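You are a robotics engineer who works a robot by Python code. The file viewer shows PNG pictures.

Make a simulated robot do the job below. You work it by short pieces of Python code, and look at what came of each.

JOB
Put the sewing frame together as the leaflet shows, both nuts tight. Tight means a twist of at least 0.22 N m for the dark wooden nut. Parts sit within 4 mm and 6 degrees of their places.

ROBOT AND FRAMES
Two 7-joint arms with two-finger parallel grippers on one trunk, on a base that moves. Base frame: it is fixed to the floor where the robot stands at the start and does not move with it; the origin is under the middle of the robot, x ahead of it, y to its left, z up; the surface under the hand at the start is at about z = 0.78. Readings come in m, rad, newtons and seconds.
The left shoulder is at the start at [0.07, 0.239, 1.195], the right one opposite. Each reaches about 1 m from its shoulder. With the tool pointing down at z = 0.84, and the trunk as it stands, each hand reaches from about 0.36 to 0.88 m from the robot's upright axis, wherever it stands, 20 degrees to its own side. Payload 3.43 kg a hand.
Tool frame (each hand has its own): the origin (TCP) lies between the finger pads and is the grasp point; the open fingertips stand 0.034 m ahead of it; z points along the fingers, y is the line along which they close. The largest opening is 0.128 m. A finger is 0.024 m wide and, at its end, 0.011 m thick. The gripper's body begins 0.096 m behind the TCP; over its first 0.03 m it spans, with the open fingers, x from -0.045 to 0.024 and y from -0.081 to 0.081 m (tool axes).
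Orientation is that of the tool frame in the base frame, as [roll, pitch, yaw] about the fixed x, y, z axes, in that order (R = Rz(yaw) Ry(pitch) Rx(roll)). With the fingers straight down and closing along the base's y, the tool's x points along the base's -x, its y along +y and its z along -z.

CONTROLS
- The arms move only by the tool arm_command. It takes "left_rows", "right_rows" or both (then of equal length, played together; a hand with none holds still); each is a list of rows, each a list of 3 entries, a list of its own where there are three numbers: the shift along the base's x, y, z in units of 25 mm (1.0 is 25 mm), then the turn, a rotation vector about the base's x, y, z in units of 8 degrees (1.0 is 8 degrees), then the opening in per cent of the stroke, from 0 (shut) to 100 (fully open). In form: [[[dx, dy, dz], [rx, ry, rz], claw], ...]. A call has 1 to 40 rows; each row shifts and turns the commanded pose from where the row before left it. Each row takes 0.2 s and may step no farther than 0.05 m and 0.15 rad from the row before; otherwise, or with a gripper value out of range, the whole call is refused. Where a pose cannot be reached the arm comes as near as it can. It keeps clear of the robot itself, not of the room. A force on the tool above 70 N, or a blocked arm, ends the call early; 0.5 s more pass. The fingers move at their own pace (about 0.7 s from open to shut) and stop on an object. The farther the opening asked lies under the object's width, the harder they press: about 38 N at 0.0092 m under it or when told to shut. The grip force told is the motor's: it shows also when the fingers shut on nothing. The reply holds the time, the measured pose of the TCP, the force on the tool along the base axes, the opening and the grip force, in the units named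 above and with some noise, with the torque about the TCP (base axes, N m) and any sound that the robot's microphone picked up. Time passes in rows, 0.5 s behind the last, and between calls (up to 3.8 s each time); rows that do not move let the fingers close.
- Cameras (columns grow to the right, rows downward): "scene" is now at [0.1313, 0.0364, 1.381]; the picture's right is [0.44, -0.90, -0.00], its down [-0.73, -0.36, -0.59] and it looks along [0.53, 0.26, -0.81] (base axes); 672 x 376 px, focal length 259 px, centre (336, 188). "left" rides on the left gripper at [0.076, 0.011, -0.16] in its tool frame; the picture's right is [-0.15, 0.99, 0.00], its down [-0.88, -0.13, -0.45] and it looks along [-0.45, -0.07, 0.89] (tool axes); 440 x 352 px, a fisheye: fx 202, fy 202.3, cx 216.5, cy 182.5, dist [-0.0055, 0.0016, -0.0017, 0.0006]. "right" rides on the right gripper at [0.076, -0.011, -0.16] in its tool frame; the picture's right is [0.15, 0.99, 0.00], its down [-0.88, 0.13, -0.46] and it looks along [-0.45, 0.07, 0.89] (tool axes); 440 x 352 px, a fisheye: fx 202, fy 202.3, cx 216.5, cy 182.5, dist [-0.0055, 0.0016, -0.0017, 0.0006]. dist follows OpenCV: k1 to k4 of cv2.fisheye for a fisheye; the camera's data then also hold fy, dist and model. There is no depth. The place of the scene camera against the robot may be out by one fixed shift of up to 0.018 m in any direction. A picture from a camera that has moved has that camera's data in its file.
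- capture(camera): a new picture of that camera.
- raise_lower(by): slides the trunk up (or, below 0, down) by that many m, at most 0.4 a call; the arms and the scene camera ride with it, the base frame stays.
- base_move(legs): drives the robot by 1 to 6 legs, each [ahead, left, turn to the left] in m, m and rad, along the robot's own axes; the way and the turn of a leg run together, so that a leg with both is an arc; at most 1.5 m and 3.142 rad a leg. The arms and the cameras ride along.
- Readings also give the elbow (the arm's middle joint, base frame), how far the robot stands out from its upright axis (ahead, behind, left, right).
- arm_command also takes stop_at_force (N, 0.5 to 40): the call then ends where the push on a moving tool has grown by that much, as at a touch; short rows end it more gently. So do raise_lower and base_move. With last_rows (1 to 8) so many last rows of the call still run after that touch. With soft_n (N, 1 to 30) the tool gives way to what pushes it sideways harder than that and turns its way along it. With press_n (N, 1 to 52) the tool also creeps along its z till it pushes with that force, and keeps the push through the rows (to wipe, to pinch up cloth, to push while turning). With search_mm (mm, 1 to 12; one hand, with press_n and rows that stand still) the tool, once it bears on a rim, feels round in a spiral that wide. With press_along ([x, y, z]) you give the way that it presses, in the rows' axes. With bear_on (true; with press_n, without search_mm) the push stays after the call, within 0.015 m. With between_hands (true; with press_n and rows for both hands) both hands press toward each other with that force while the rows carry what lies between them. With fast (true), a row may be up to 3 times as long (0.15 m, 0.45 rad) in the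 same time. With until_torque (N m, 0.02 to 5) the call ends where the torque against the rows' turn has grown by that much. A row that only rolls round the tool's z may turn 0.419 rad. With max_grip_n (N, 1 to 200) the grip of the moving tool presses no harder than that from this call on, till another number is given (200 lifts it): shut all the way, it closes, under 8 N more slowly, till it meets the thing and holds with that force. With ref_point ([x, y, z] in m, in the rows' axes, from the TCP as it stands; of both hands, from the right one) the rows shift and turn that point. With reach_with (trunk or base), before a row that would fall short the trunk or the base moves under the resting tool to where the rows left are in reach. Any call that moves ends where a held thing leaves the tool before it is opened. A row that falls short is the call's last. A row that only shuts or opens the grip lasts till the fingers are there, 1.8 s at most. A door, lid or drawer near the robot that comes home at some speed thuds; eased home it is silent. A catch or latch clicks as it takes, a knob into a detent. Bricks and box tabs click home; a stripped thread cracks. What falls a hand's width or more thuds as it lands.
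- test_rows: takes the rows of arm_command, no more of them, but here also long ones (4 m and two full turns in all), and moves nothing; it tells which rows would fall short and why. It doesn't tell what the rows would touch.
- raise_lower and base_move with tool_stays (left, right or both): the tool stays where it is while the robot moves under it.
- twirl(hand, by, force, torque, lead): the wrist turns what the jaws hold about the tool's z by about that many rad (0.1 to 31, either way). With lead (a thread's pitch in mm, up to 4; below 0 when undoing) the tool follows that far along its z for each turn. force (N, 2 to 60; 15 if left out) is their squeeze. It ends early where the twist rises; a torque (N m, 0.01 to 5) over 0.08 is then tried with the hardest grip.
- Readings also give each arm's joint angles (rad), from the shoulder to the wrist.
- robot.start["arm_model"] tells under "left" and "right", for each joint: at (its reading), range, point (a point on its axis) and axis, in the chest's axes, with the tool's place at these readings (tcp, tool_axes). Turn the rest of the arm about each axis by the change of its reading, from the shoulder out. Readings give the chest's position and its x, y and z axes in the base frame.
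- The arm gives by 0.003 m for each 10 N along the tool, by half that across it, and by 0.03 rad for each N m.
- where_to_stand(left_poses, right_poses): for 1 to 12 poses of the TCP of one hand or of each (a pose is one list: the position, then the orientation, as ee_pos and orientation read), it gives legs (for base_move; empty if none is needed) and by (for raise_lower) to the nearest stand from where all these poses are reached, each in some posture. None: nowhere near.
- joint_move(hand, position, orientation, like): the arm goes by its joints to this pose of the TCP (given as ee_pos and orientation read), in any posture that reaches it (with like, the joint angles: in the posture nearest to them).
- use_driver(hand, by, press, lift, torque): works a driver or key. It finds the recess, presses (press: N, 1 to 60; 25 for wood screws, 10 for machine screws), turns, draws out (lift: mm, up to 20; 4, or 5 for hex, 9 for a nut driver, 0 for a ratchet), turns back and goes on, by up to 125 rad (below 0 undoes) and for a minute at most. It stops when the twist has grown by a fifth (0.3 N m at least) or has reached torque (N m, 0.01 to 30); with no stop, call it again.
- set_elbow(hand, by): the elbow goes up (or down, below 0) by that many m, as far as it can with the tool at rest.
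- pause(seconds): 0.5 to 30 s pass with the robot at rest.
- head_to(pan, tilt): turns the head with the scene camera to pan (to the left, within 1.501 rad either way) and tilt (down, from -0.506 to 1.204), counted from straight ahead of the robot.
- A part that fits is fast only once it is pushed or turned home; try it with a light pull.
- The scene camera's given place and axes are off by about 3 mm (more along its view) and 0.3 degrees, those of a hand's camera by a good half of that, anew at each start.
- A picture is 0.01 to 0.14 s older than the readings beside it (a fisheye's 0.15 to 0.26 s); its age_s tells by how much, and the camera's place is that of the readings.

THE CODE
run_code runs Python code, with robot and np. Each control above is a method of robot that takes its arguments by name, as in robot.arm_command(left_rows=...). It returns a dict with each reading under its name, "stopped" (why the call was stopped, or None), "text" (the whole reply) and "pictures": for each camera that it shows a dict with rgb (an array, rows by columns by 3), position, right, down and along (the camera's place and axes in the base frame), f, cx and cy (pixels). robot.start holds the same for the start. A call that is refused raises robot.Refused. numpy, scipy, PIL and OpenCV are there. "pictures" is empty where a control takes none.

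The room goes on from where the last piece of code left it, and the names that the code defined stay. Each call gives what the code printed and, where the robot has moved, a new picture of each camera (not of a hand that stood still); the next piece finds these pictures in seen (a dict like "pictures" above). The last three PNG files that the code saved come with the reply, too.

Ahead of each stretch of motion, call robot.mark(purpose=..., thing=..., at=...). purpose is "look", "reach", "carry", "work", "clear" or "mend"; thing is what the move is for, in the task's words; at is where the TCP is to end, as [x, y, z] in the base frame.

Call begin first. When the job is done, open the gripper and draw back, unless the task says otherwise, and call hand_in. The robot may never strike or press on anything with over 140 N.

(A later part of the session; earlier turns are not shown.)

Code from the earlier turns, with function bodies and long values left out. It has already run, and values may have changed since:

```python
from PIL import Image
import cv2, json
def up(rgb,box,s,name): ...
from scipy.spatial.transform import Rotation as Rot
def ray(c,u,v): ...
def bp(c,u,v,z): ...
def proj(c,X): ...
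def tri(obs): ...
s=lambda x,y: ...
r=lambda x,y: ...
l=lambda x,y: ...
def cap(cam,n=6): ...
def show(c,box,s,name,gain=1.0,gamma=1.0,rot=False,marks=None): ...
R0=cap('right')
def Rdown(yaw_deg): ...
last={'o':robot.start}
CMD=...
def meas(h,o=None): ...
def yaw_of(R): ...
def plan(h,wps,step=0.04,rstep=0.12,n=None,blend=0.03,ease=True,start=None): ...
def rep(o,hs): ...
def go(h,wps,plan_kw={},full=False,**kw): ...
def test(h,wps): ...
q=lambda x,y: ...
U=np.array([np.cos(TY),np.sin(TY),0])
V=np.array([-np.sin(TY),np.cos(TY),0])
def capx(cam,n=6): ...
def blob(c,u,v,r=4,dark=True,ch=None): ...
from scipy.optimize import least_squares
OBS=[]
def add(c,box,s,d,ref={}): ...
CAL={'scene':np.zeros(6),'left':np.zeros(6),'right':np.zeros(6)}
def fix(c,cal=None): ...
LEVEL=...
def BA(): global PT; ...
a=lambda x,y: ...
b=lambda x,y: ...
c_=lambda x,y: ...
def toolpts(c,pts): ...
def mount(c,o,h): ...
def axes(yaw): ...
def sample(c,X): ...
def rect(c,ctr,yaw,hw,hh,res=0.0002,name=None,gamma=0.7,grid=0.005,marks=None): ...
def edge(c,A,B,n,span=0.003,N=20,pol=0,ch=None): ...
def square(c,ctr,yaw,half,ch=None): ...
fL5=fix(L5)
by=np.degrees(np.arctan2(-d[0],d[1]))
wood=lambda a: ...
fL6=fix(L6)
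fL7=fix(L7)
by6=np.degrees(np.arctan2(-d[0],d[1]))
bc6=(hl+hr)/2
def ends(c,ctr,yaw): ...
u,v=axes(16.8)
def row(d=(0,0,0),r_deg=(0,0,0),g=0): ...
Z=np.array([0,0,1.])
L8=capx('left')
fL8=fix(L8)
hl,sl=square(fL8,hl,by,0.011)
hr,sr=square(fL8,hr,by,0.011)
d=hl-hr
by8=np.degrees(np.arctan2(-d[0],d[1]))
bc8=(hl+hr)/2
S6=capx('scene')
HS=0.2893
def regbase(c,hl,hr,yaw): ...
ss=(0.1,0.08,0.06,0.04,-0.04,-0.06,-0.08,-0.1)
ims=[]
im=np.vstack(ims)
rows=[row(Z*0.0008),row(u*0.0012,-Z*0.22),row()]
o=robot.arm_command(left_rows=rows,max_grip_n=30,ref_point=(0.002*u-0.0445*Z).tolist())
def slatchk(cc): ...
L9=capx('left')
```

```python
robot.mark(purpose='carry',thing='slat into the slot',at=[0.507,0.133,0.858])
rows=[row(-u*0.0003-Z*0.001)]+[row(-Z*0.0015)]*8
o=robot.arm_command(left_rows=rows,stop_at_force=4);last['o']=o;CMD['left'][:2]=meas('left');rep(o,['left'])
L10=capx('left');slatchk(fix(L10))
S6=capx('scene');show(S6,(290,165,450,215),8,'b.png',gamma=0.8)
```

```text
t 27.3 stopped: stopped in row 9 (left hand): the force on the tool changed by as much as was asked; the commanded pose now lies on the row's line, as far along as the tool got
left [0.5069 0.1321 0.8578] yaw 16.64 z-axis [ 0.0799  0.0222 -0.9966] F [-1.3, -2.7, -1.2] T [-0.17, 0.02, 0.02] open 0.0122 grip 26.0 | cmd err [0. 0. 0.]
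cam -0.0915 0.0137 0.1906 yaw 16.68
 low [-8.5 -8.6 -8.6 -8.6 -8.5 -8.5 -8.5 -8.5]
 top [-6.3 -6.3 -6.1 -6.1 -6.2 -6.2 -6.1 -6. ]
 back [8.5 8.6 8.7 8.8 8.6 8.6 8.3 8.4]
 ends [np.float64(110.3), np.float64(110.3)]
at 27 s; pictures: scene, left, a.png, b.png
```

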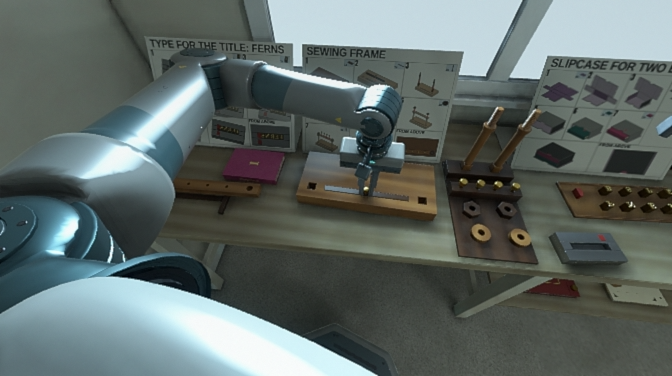

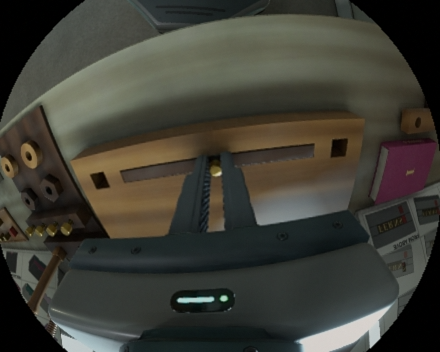

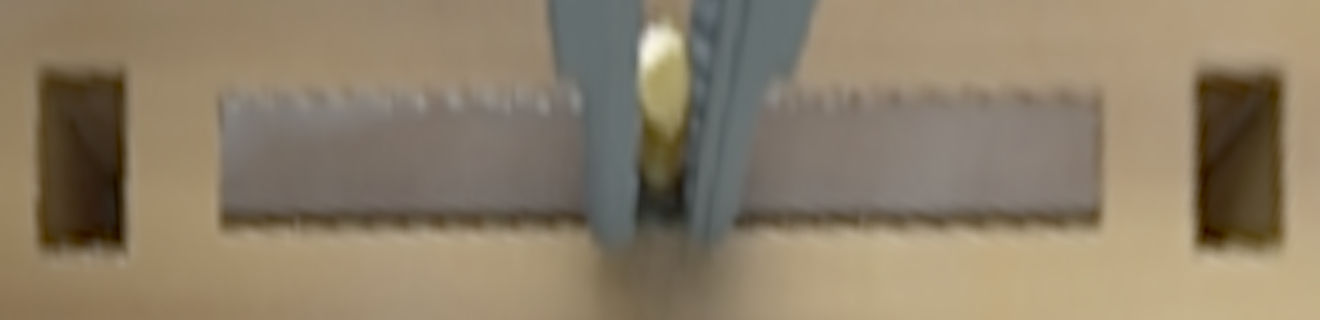

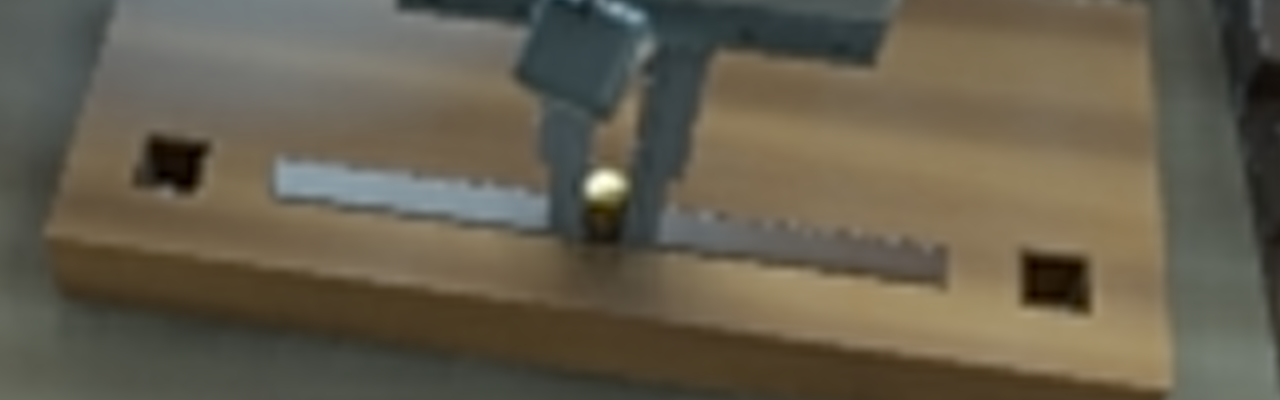

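```python
def go2(wl,wr,kl={},kr={},**kw):
    nl=len(plan('left',wl,**kl)[0]);nr=len(plan('right',wr,**kr)[0]);n=max(nl,nr)
    rl,el=plan('left',wl,**{**kl,'n':n});rr,er=plan('right',wr,**{**kr,'n':n})
    o=robot.arm_command(left_rows=rl,right_rows=rr,**kw);last['o']=o;CMD['left']=el;CMD['right']=er;rep(o,['left','right'])
    if o['stopped']: print(o['text'])
    print('elbows',o['left_elbow'],'v %.3f'%(np.array(o['left_elbow'])@V),o['right_elbow'])
    return o
robot.mark(purpose='work',thing='slat, seated in its slot',at=[0.507,0.132,0.856])
o=robot.arm_command(left_rows=[row(-Z*0.001)]*3,stop_at_force=7);last['o']=o;rep(o,['left'])
if 'sound' in o['text'] or 'click' in o['text']: print(o['text'])
CMD['left'][:2]=meas('left')
wait=U*0.51+V*0.32+Z*1.0
robot.mark(purpose='clear',thing='slat',at=wait.tolist())
o=robot.arm_command(left_rows=[row(g=30)]);last['o']=o;CMD['left'][2]=30;rep(o,['left'])
p0=CMD['left'][0].copy()
robot.mark(purpose='reach',thing='first post (left hand draws aside)',at=[0.715,-0.087,1.08])
o=go2([(p0+[0,0,0.06],None,None),(wait,Rdown(20),45)],[((0.715,-0.087,1.08),Rdown(20.3),35)])
S7=capx('scene');R1=capx('right');L11=capx('left')
show(R1,(80,30,360,250),4.5,'a.png',gamma=0.7);show(S7,(290,90,560,270),5,'b.png',gamma=0.75)
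```

```text
t 28.1 stopped: None
left [0.5069 0.132  0.8577] yaw 16.60 z-axis [ 0.0821  0.0251 -0.9963] F [-1.7, -2.3, 2.4] T [-0.02, 0.02, 0.01] open 0.0122 grip 26.2 | cmd err [ 0.     -0.0001 -0.0001]
t 29.6 stopped: None
left [0.5074 0.1323 0.8581] yaw 16.60 z-axis [ 0.0819  0.0261 -0.9963] F [0.1, 0.2, 0.3] T [-0.02, 0.0, 0.0] open 0.0381 grip 0.1 | cmd err [0.0005 0.0003 0.0004]
t 33.7 stopped: None
left [0.3683 0.4769 0.9956] yaw 20.37 z-axis [-0.0032 -0.0029 -1.    ] F [0.0, 0.0, -0.8] T [-0.01, -0.03, 0.01] open 0.0575 grip 0.1 | cmd err [-0.0015  0.0018 -0.0044]
right [ 0.7145 -0.0876  1.0813] yaw 20.55 z-axis [-0.0017 -0.0013 -1.    ] F [-0.5, 0.8, 0.8] T [0.03, 0.0, -0.08] open 0.0452 grip 0.0 | cmd err [-0.0005 -0.0006  0.0013]
elbows [0.0888, 0.6698, 1.2035] v 0.599 [0.4827, -0.3314, 1.2604]
at 34 s; pictures: scene, right, left, a.png, b.png
```

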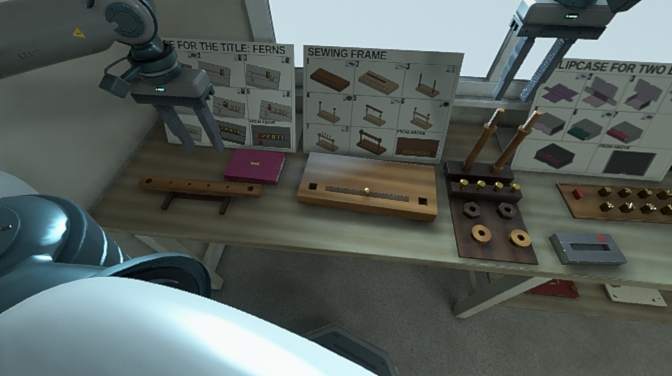

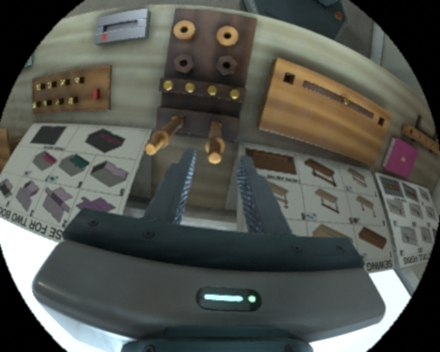

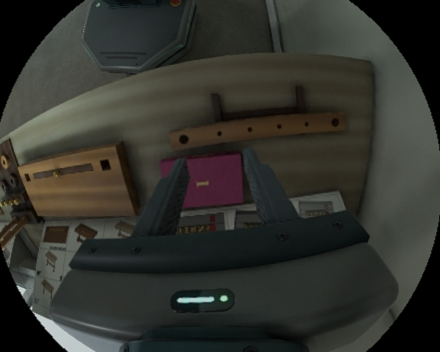

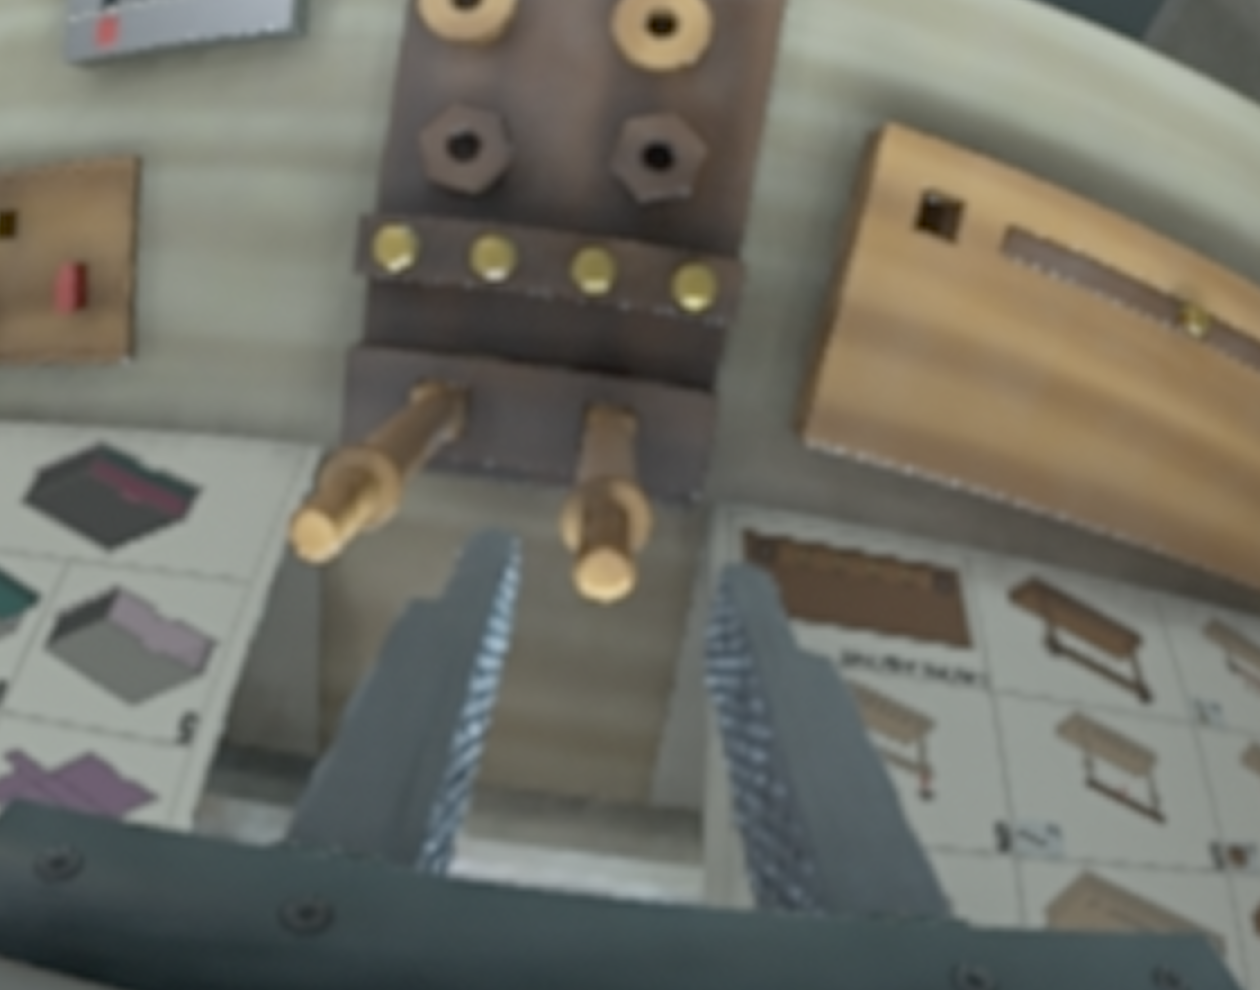

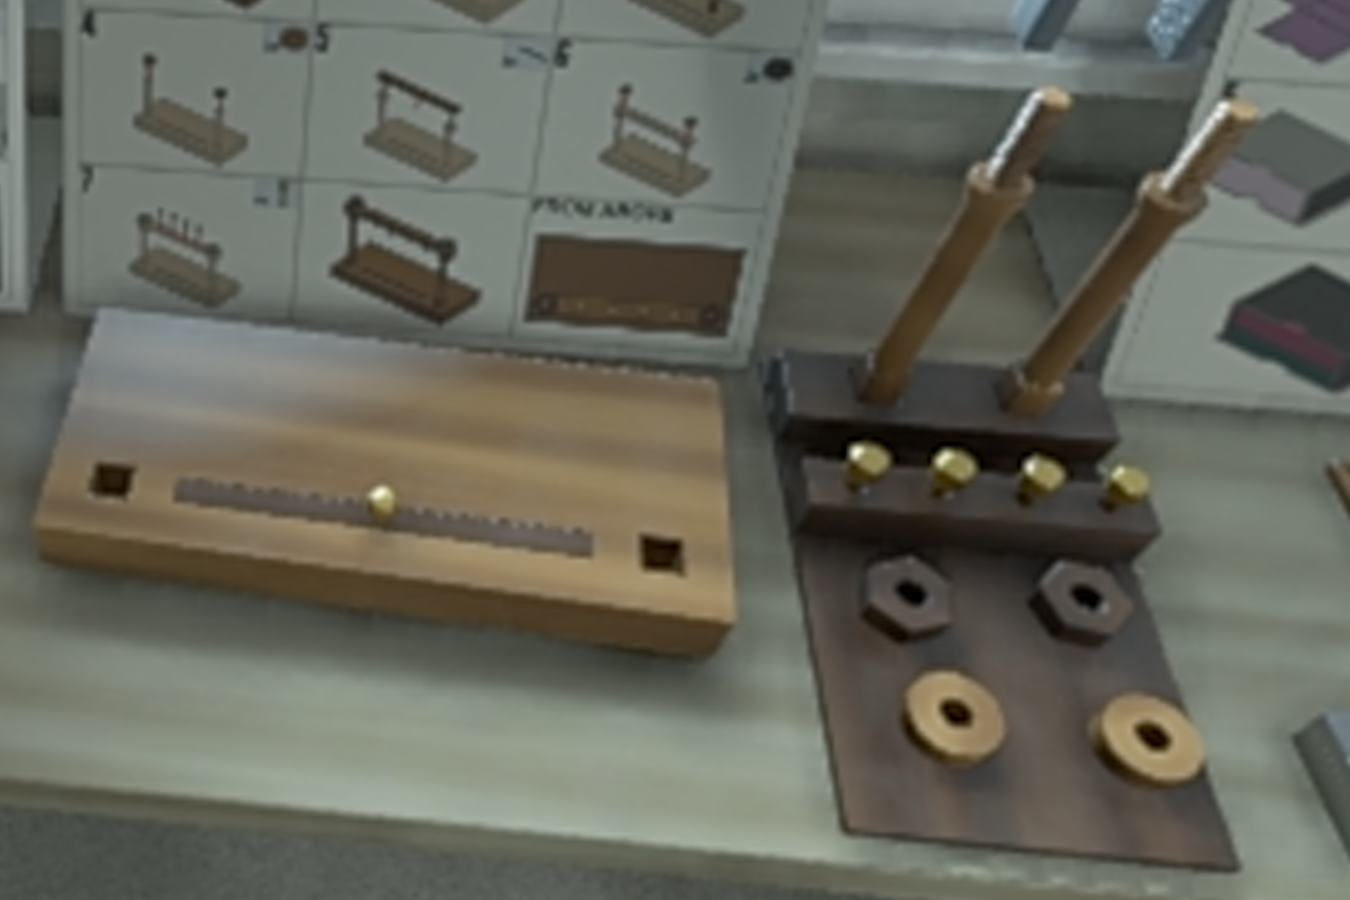

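```python
CMD['left'][0]=CMD['left'][0]+np.array([-0.0005,0.001,-0.0035])
show(R1,(135,70,255,175),11,'a.png',gamma=0.8)
show(R1,(160,5,320,100),8,'b.png',gamma=0.8)
show(S7,(440,100,550,200),12,'c.png',gamma=0.8)
```

```text
at 34 s; pictures: a.png, b.png, c.png
```

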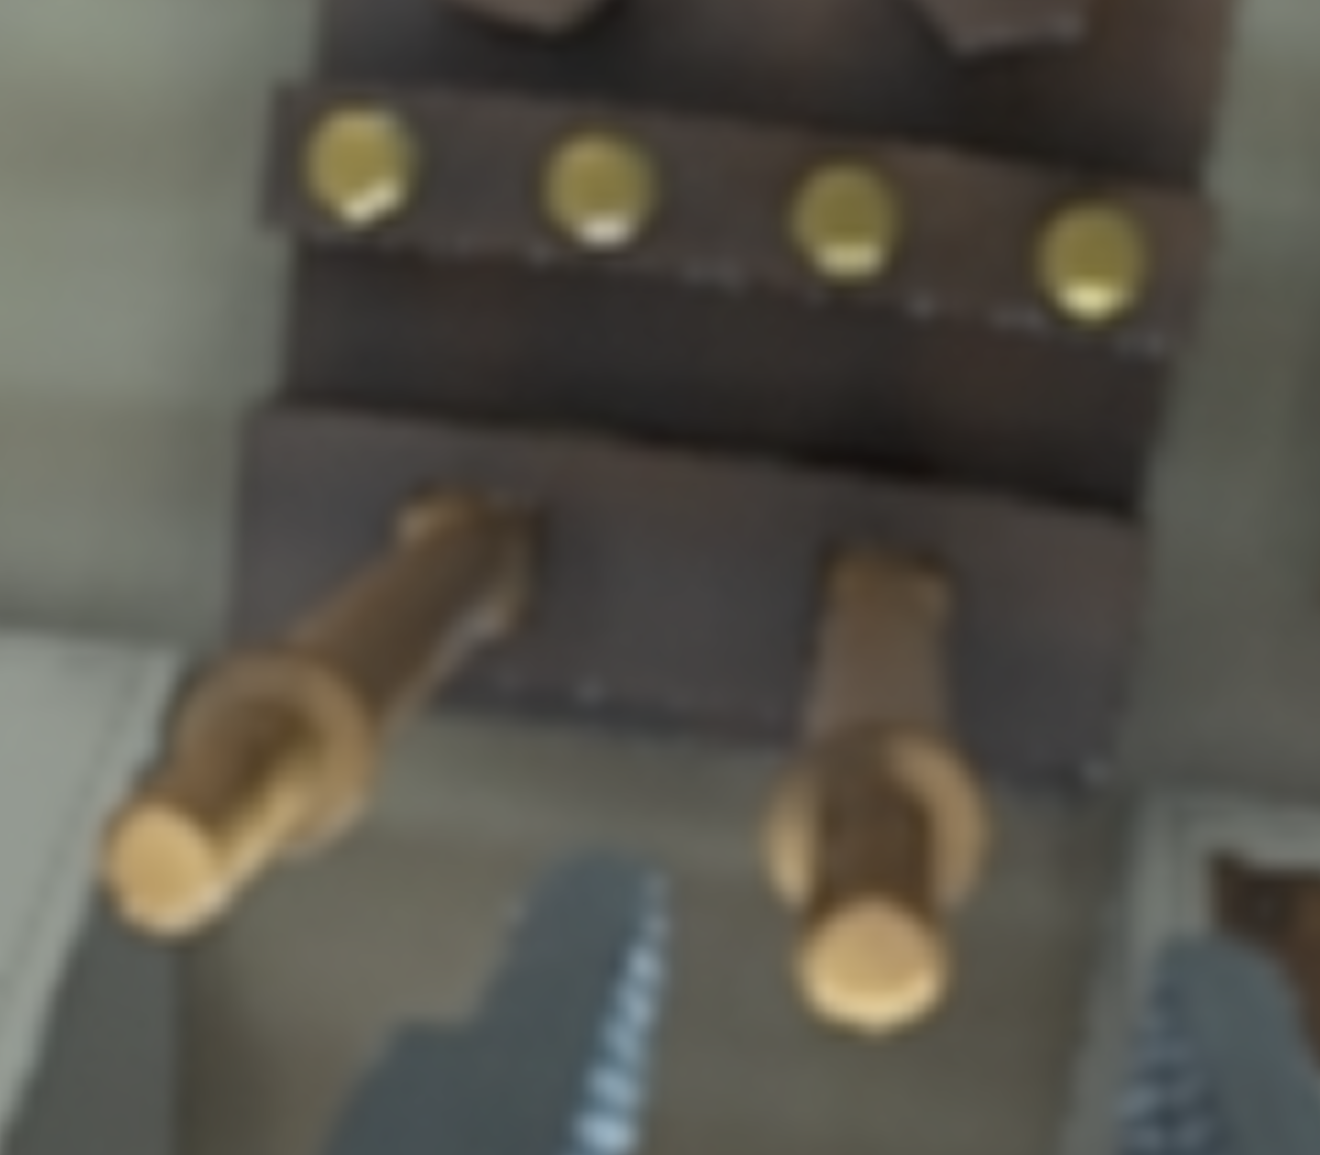

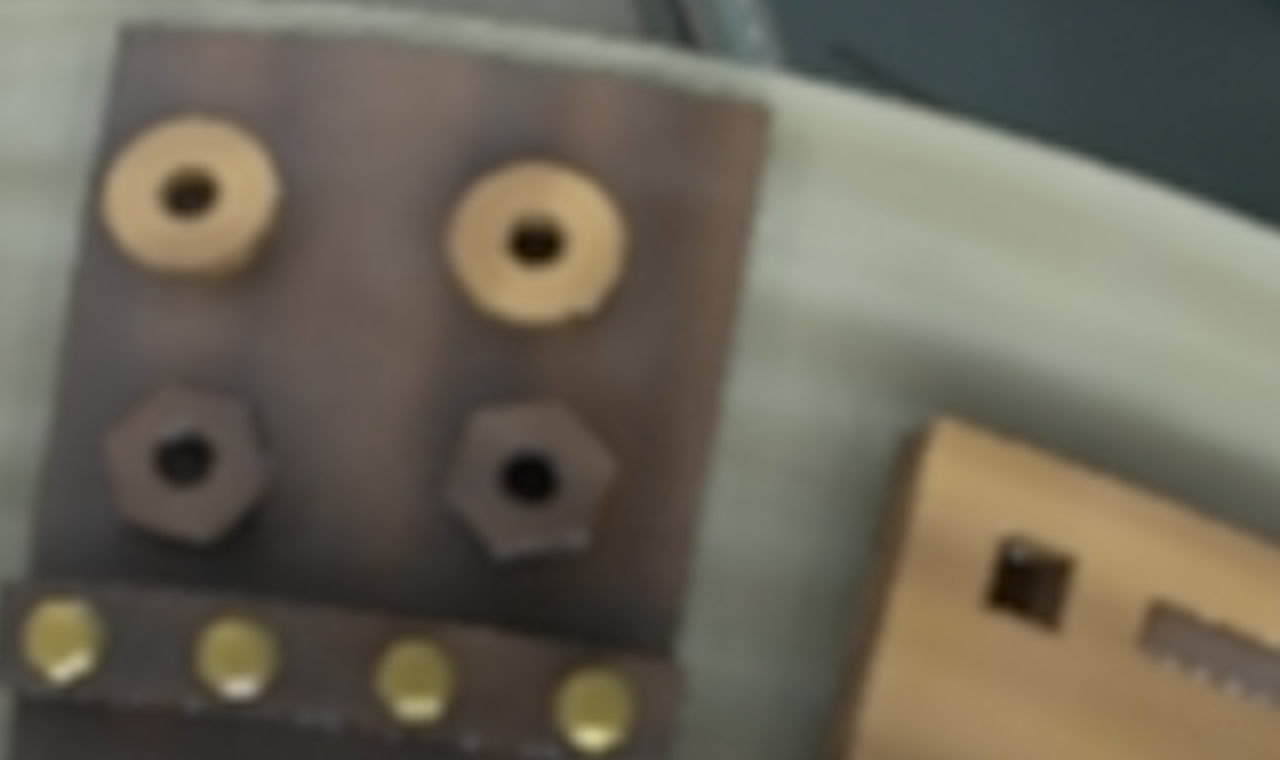

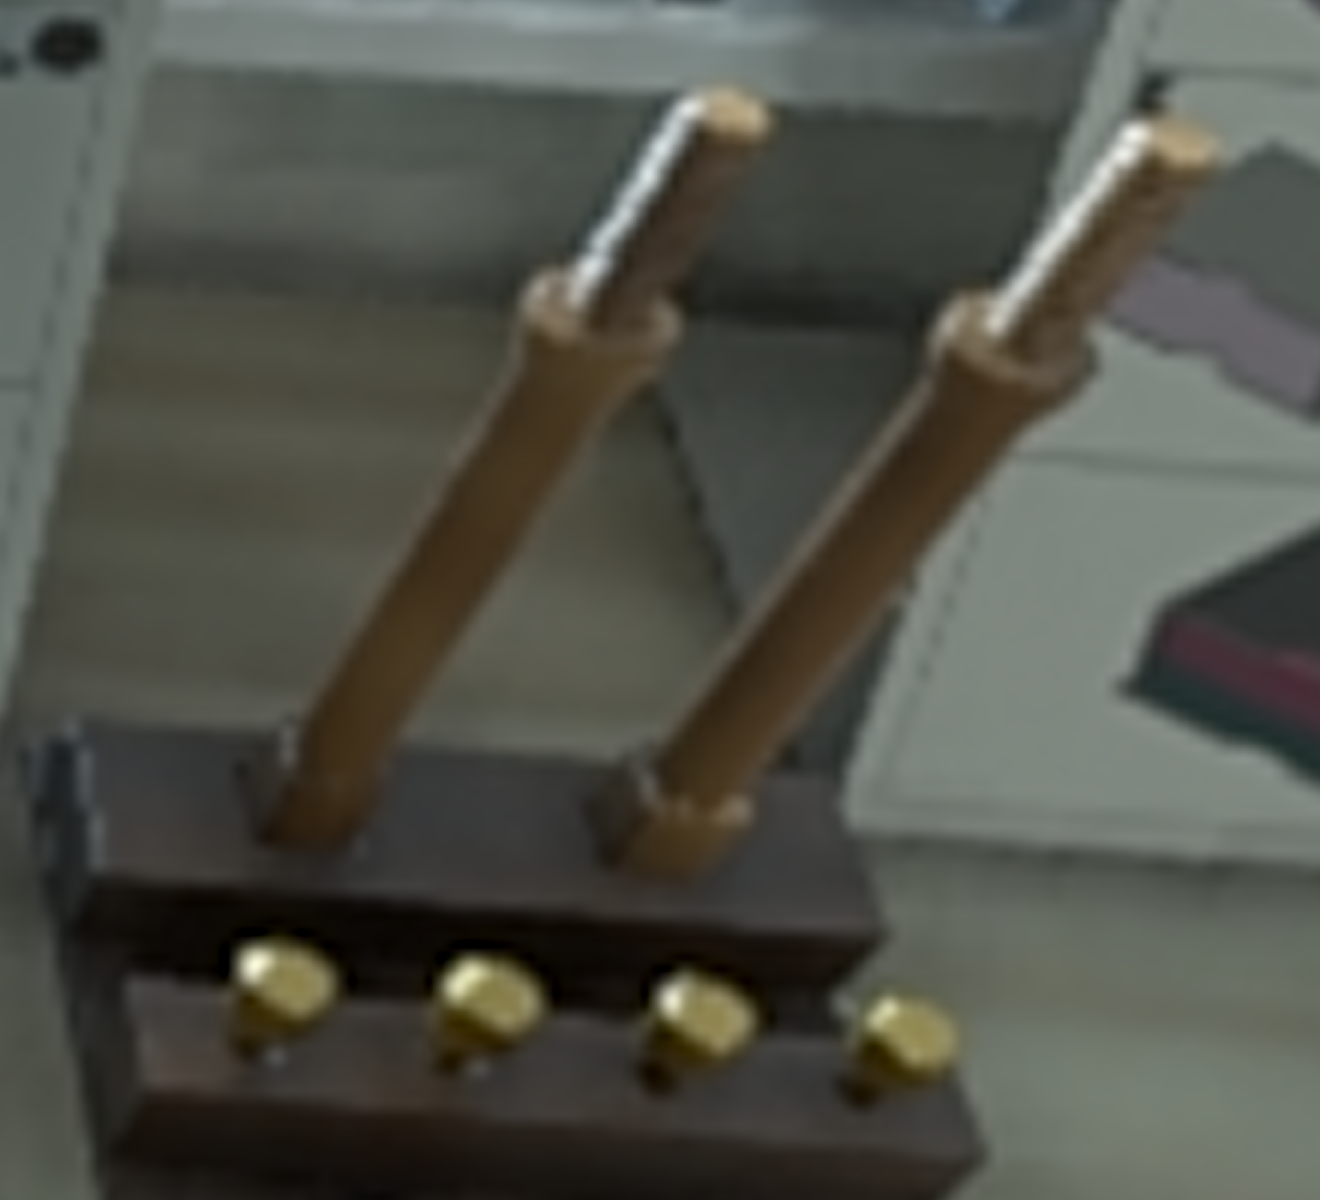

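```python
add(R1,(135,70),11,dict(p1=(873,965),p2=(162,869),c1=(876,835),c2=(268,757),g1=(1092,262),g2=(846,224),g3=(599,190),g4=(360,167),rkFL=(1145,522),rkFR=(250,412)))
add(R1,(160,5),8,dict(w1=(536,242),w2=(189,194),n1=(529,479),n2=(185,460),tFL=(770,105),tFR=(122,27),hR=(1029,585),FR=(942,417)),dict(w1=6,w2=6,n1=6,n2=6))
add(S7,(440,100),12,dict(p1=(727,115),p2=(1172,146),c1=(601,309),c2=(1012,343),g1=(286,976),g2=(490,992),g3=(703,1009),g4=(908,1030),rkFL=(92,878),rkFR=(888,940)))
add(S7,(290,90),5,dict(w1=(956,712),w2=(1152,736),n1=(911,594),n2=(1087,597),hL=(112,480),hR=(661,553),tFL=(845,830),tFR=(1239,868),FR=(735,622)),dict(w1=5,w2=5,n1=5,n2=5,hL=7,hR=7))
add(R0,(245,60),7,dict(g1=(570,588),g2=(465,603),g3=(354,621),g4=(235,638)))
add(R0,(240-.5,50-.5),5,dict(p1=(563,795)))
LEVEL+= [['p1','p2'],['c1','c2'],['g1','g2','g3','g4'],['rkFL','rkFR']]
def BA():
    global PT
    cnt={}
    for c,k,uv,s_ in OBS: cnt.setdefault(k,[]).append((fix(c),*uv))
    names=[k for k in cnt if len(cnt[k])>1]
    X0=np.array([tri(cnt[k])[0] for k in names]);ix={k:i for i,k in enumerate(names)}
    cams=[];[cams.append(c) for c,*_ in OBS if not any(c is d for d in cams)]
    grp=[[ (ix[k],uv,s_) for c2,k,uv,s_ in OBS if c2 is c and k in ix] for c in cams];nc=len(cams)
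    def res(x,det=False):
        cal={'scene':x[:6],'left':x[6:12],'right':x[12:18]};N=x[18:18+6*nc].reshape(-1,6);X=x[18+6*nc:].reshape(-1,3);R=[];D=[]
        for c,g,nz in zip(cams,grp,N):
            if not g: continue
            e=proj(fix(c,{c['cam']:cal[c['cam']]+nz}),X[[i for i,_,_ in g]])-np.array([uv for _,uv,_ in g])
            R.append((e/np.array([s_ for *_,s_ in g])[:,None]).ravel());D.append((c['cam'],[(names[i],np.round(a,1).tolist()) for (i,_,_),a in zip(g,e) if np.abs(a).max()>0.5],round(float(np.sqrt((e**2).mean())),2),(nz*1e3).round(1)))
        R+= [x[:3]/0.01,x[3:6]/0.005,x[6:9]/0.002,x[9:12]/0.003,x[12:15]/0.002,x[15:18]/0.003,(N/np.array([.0008]*3+[.0012]*3)).ravel()]
        for L in LEVEL:
            z=np.array([X[ix[k],2] for k in L if k in ix])
            if len(z)>1: R.append((z-z.mean())/0.0002)
        return D if det else np.concatenate(R)
    sol=least_squares(res,np.r_[CAL['scene'],CAL['left'],CAL['right'],np.zeros(6*nc),X0.ravel()],loss='soft_l1',x_scale=0.001,max_nfev=25)
    x=sol.x;CAL.update({'scene':x[:6],'left':x[6:12],'right':x[12:18]});PT=dict(zip(names,x[18+6*nc:].reshape(-1,3)))
    for d in res(x,True): print(d)
    print(CAL)
    for k in names: print(k,PT[k],end='; ')
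    print()
BA()
def yawline(a,b):
    d=np.array(a)-np.array(b);return round(float(np.linalg.norm(d)),4),round(float(np.degrees(np.arctan2(-d[0],d[1]))),2)
for a_,b_ in (('hL','hR'),('b5','b0'),('p1','p2'),('c1','c2'),('g1','g4'),('rkFL','rkFR'),('tFL','tFR')): print(a_,b_,yawline(PT[a_],PT[b_]))
fR1=fix(R1)
print('top dia',np.linalg.norm(bp(fR1,135+797/11,70+965/11,PT['p1'][2])-bp(fR1,135+949/11,70+965/11,PT['p1'][2])),'collar',np.linalg.norm(bp(fR1,135+764/11,70+835/11,PT['c1'][2])-bp(fR1,135+988/11,70+835/11,PT['c1'][2])))
print(tri([(fR1,135+945/11,70+585/11),(fix(S7),440+388/12,100+778/12)]),tri([(fR1,135+400/11,70+510/11),(fix(S7),440+752/12,100+815/12)]))
```

```text
('left', [('tFL', [-0.8, -0.7]), ('tFR', [-0.9, -0.8])], 0.31, array([ 0. , -0. ,  0.2,  0.2, -0.2, -0. ]))
('scene', [], 0.14, array([-0.2,  0. ,  0.2,  0. ,  0. ,  0.1]))
('right', [('BR', [-0.6, -0.2])], 0.16, array([-0. , -0.2, -0.2,  0.5,  0.1, -0.1]))
('left', [('BR', [0.6, -0.1])], 0.16, array([-0.1,  0.1, -0.1,  0. , -0.1,  0.1]))
('scene', [], 0.05, array([ 0. , -0.2, -0. , -0.1,  0.2,  0.1]))
('scene', [], 0.13, array([ 0.1,  0. , -0.1,  0.2, -0. ,  0.2]))
('right', [('tFL', [0.1, 0.6])], 0.17, array([-0. ,  0.2,  0.1, -0.6,  0.2, -0.2]))
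('scene', [('c2', [0.6, -0.1]), ('rkFL', [0.9, 0.2])], 0.24, array([-0. ,  0.1, -0.1, -0.2, -0.1, -0.3]))
{'scene': array([-0.0047, -0.0082, -0.0049, -0.0015,  0.0013,  0.0022]), 'left': array([-0.    ,  0.    ,  0.0006,  0.0015, -0.002 ,  0.0002]), 'right': array([-0.0002,  0.0002, -0.0007, -0.0007,  0.0029, -0.0022])}
hL [0.4664 0.2697 0.8205]; hR [ 0.5501 -0.0075  0.8205]; sLF [0.469  0.234  0.8205]; sLB [0.4838 0.238  0.8205]; sRF [0.5323 0.0234 0.8205]; sRB [0.5475 0.0281 0.8205]; FL [0.4234 0.293  0.8205]; FR [ 0.5255 -0.0506  0.8205]; BR [ 0.6796 -0.0054  0.8206]; w1 [ 0.536  -0.1628  0.8024]; w2 [ 0.565  -0.2494  0.8024]; n1 [ 0.596  -0.1308  0.8045]; n2 [ 0.6332 -0.2125  0.8045]; tFL [ 0.4606 -0.1299  0.7864]; tFR [ 0.5226 -0.2981  0.7864]; b0 [0.3923 0.4214 0.8101]; b1 [0.3694 0.4812 0.8101]; b2 [0.3503 0.5317 0.81  ]; b3 [0.3312 0.5815 0.8101]; b4 [0.3123 0.6321 0.81  ]; b5 [0.2895 0.6918 0.8101]; knob [0.294  0.5392 0.8124]; p1 [ 0.7233 -0.0865  1.0109]; p2 [ 0.7511 -0.1624  1.0109]; c1 [ 0.723  -0.0867  0.9632]; c2 [ 0.7509 -0.1624  0.9632]; g1 [ 0.6434 -0.0883  0.8389]; g2 [ 0.6585 -0.1293  0.8388]; g3 [ 0.6735 -0.1709  0.8389]; g4 [ 0.688  -0.2119  0.8388]; rkFL [ 0.6816 -0.0505  0.8099]; rkFR [ 0.7438 -0.2173  0.8099]; 
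hL hR (0.2895, 16.8)
b5 b0 (0.2892, 20.8)
p1 p2 (0.0808, 20.1)
c1 c2 (0.0807, 20.2)
g1 g4 (0.1314, 19.83)
rkFL rkFR (0.1781, 20.44)
tFL tFR (0.1793, 20.24)
top dia 0.016744196067647557 collar 0.029140569016689488
(array([ 0.703 , -0.0899,  0.8512]), [array([-2.3, -2.6]), array([-2.1, -1.6])]) (array([ 0.7423, -0.1771,  0.8349]), [array([0.2, 0.2]), array([0.2, 0.1])])
at 34 s; pictures: none, as the robot has not moved
```

```python
MNT={'left':(np.array([0.0765,0.011,-0.1605]),Rot.from_rotvec([-0.3516,-0.4046,1.681])),'right':(np.array([0.0765,-0.011,-0.1605]),Rot.from_rotvec([-0.3905,-0.3387,1.3944]))}
print(mount(R1,last['o'],'right')[0],mount(R1,last['o'],'right')[1].as_rotvec())
def toolpose(c):
    mp,mR=MNT[c['cam']];R=Rot.from_matrix(np.c_[c['right'],c['down'],c['along']])*mR.inv()
    return np.array(c['position'])-R.apply(mp),R
def tproj(c,pts):
    p,R=toolpose(c);return proj(fix(c),p+R.apply(np.array(pts)))
g=R1['open']/2
print(tproj(R1,[[0.012,-g,0.034],[0.012,g,0.034],[0.012,0,0.034]]),(135+668/11,70+875/11),(135+1160/11,70+945/11))
tp=np.array([0.7232,-0.0866,1.0])
robot.mark(purpose='reach',thing='first post',at=tp.tolist())
o=go('right',[(tp+Z*0.05,None,30),(tp,None,28)],plan_kw=dict(step=0.025,blend=0.012))
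R2=capx('right');show(R2,(160,90,280,220),9,'a.png',gamma=0.8,marks=tproj(R2,[[0,0,-0.011],[0,0,0.037],[0.012,-R2['open']/2,0.034],[0.012,R2['open']/2,0.034],[-0.012,-R2['open']/2,0.034],[-0.012,R2['open']/2,0.034]]))
```

```text
[ 0.0742 -0.0118 -0.1594] [-0.3863 -0.335   1.3981]
[[195.7694 148.7424]
 [239.5653 155.0496]
 [217.8142 151.7921]] (195.72727272727272, 149.54545454545456) (240.45454545454544, 155.9090909090909)
t 35.3 stopped: None
right [ 0.723  -0.0859  1.0018] yaw 20.55 z-axis [ 0.0028 -0.0017 -1.    ] F [-0.4, 0.3, 0.0] T [-0.02, 0.01, -0.03] open 0.0372 grip 0.2 | cmd err [-0.0002  0.0007  0.0018]
at 35 s; pictures: scene, right, a.png
```

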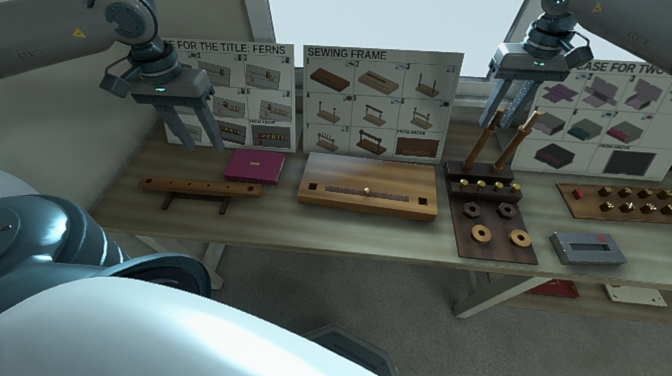

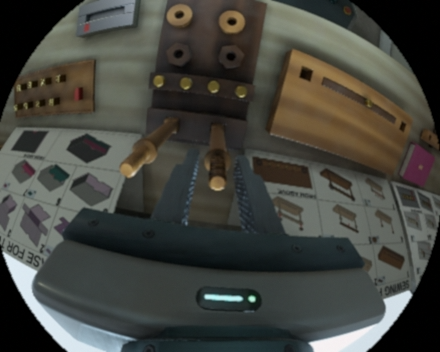

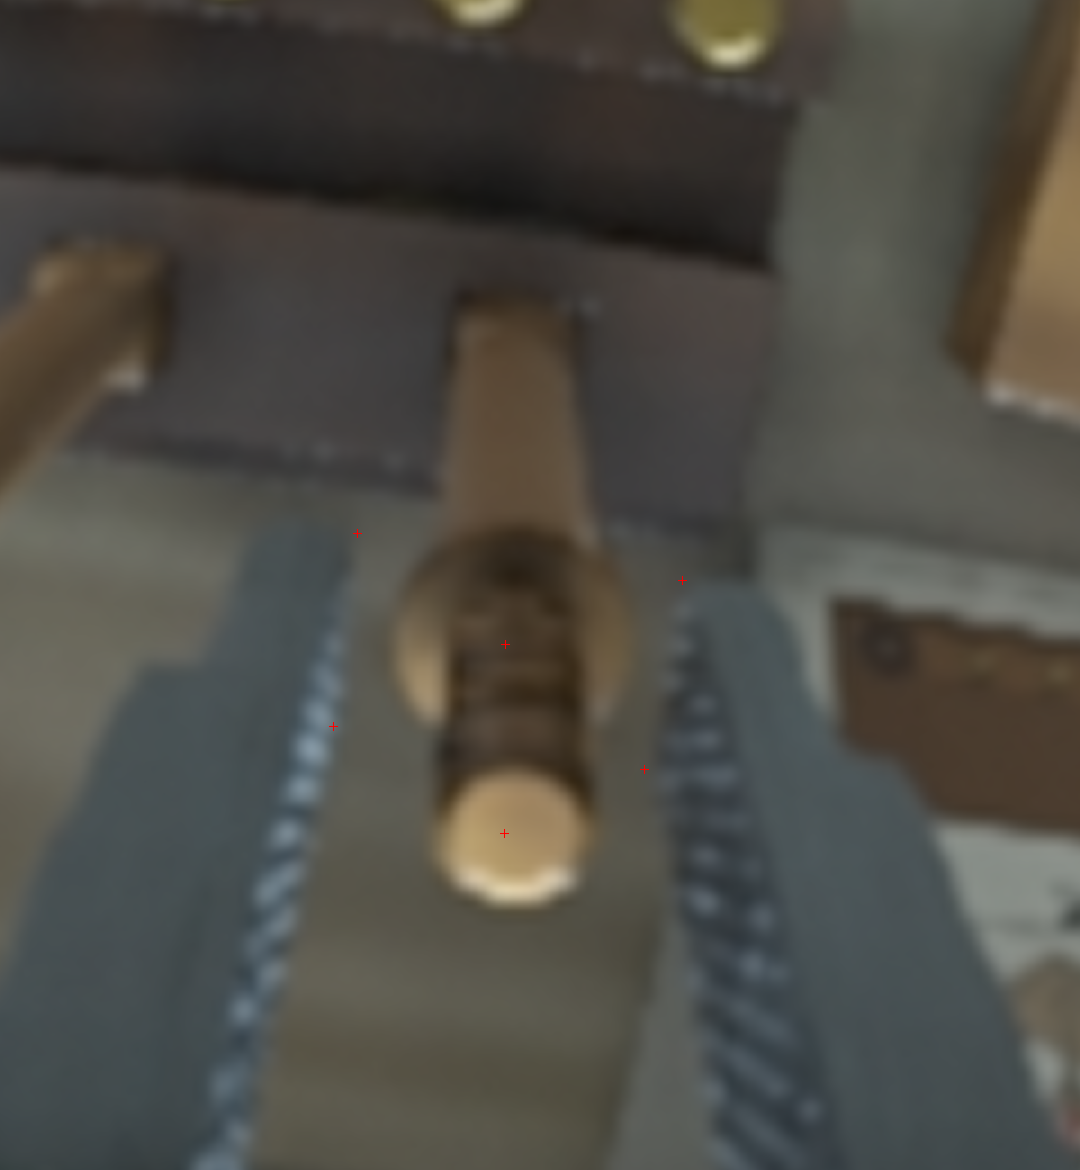

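```python
HL=PT['hL'].copy();HR=PT['hR'].copy()
test('right',[(tp+Z*0.07,Rdown(20.3)),((0.6,0.09,1.07),Rdown(18)),((HL[0],HL[1],1.07),Rdown(16.8)),((HL[0],HL[1],1.0),Rdown(16.8))])
o=robot.arm_command(right_rows=[row(g=0)],max_grip_n=200);last['o']=o;CMD['right'][2]=0;rep(o,['right'])
R3=capx('right')
robot.mark(purpose='carry',thing='first post to the left hole of the base',at=[HL[0],HL[1],1.045])
o=go('right',[(tp+Z*0.065,None,None)],plan_kw=dict(step=0.015),stop_at_force=None) if False else go('right',[(tp+Z*0.065,None,None)],plan_kw=dict(step=0.015))
R4=capx('right');S8=capx('scene');L12=capx('left')
show(R4,(160,90,280,220),8,'a.png',gamma=0.8);show(S8,(440,70,550,200),8,'b.png',gamma=0.8)
```

```text
every row is in reach
t 35.9 stopped: None
right [ 0.7221 -0.0863  1.001 ] yaw 20.55 z-axis [ 0.0028 -0.0017 -1.    ] F [-0.7, 0.3, 0.3] T [0.09, 0.01, 0.0] open 0.0147 grip 37.8 | cmd err [-0.0011  0.0003  0.001 ]
t 37.8 stopped: None
right [ 0.7229 -0.0852  1.0653] yaw 20.55 z-axis [ 0.0028 -0.0017 -1.    ] F [0.1, 0.1, -0.4] T [0.0, -0.05, -0.03] open 0.0147 grip 38.2 | cmd err [-0.0003  0.0014  0.0003]
at 38 s; pictures: scene, right, a.png, b.png
```

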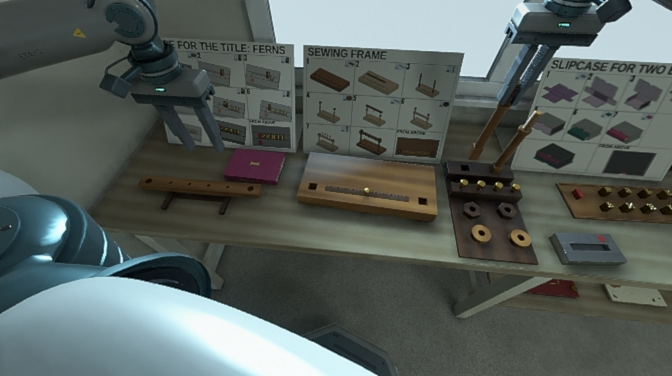

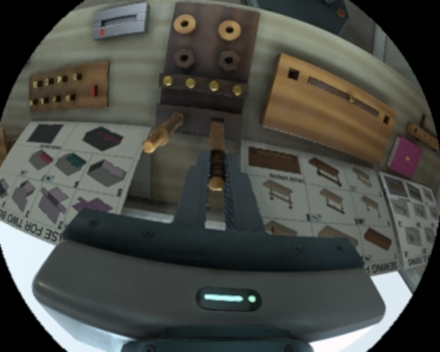

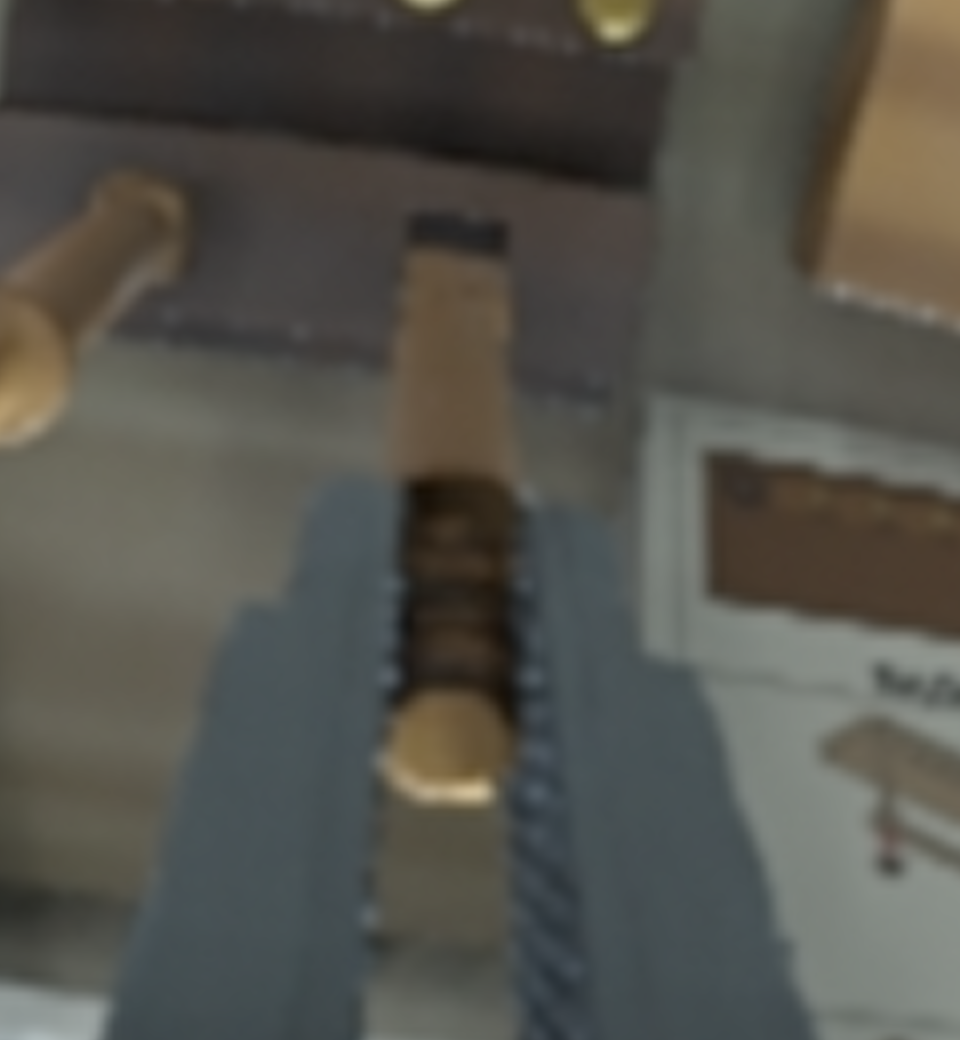

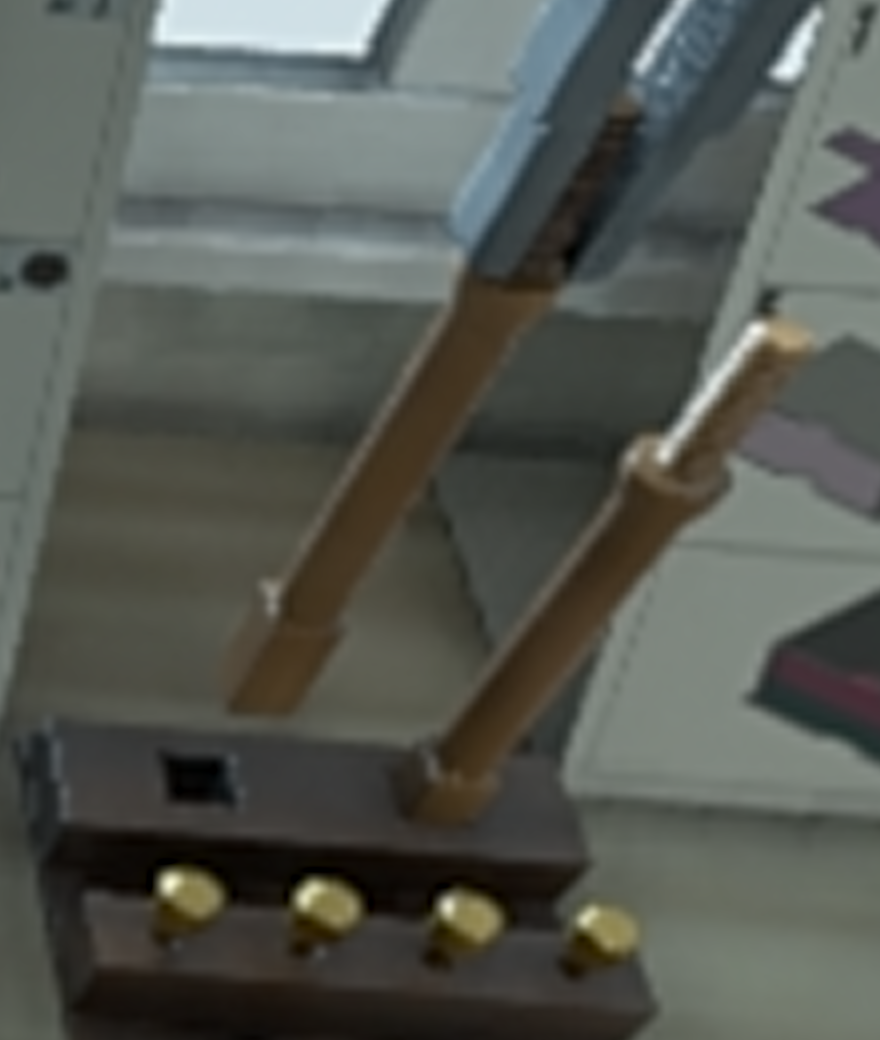

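```python
fR4,fS8=fix(R4),fix(S8)
rr=lambda x,y:(fR4,160+x/8,90+y/8);sq=lambda x,y:(fS8,440+x/8,70+y/8)
fa=tri([rr(510,257),sq(228,712)]);fb=tri([rr(407,246),sq(290,715)]);ft=tri([rr(404,284),sq(346,631)])
print(fa,fb,ft,yawline(fa[0],fb[0]))
zf=(fa[0][2]+fb[0][2])/2;print('foot below TCP',1.065-zf)
hov=np.array([HL[0],HL[1],1.065-zf+0.8205+0.008]);print(hov)
o=go('right',[((0.71,-0.068,1.075),None,None),((hov[0]+0.012,hov[1]-0.017,1.075),Rdown(16.8),None),(hov,None,None)],plan_kw=dict(step=0.035,blend=0.015))
print(o['right_elbow'],o['right_joint angles'],o['left_ee_pos'])
R5=capx('right');S9=capx('scene');L13=capx('left')
show(R5,(185,100,250,165),14,'a.png',gamma=0.8);show(S9,(285,140,345,205),14,'b.png',gamma=0.8);show(L13,(70,135,140,205),13,'c.png',gamma=0.8)
```

```text
(array([ 0.7076, -0.0804,  0.8596]), [array([-0.3, -0.3]), array([-0.2, -0.2])]) (array([ 0.7175, -0.1009,  0.8573]), [array([0.1, 0.1]), array([0.1, 0.1])]) (array([ 0.718 , -0.1007,  0.8973]), [array([-0.2, -0.2]), array([-0.1, -0.1])]) (0.023, 25.71)
foot below TCP 0.2065619606055218
[0.4664 0.2697 1.0351]
t 41.4 stopped: None
right [0.4648 0.2708 1.0349] yaw 16.65 z-axis [ 0.0012  0.0031 -1.    ] F [-0.1, -0.1, 0.2] T [0.01, 0.01, -0.01] open 0.0147 grip 38.3 | cmd err [-0.0016  0.0011 -0.0002]
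[0.4586, -0.0721, 1.2471] [1.693, -0.326, -1.491, 1.335, -1.471, 1.63, -1.765] [0.3684, 0.477, 0.9956]
at 41 s; pictures: scene, right, a.png, b.png, c.png
```

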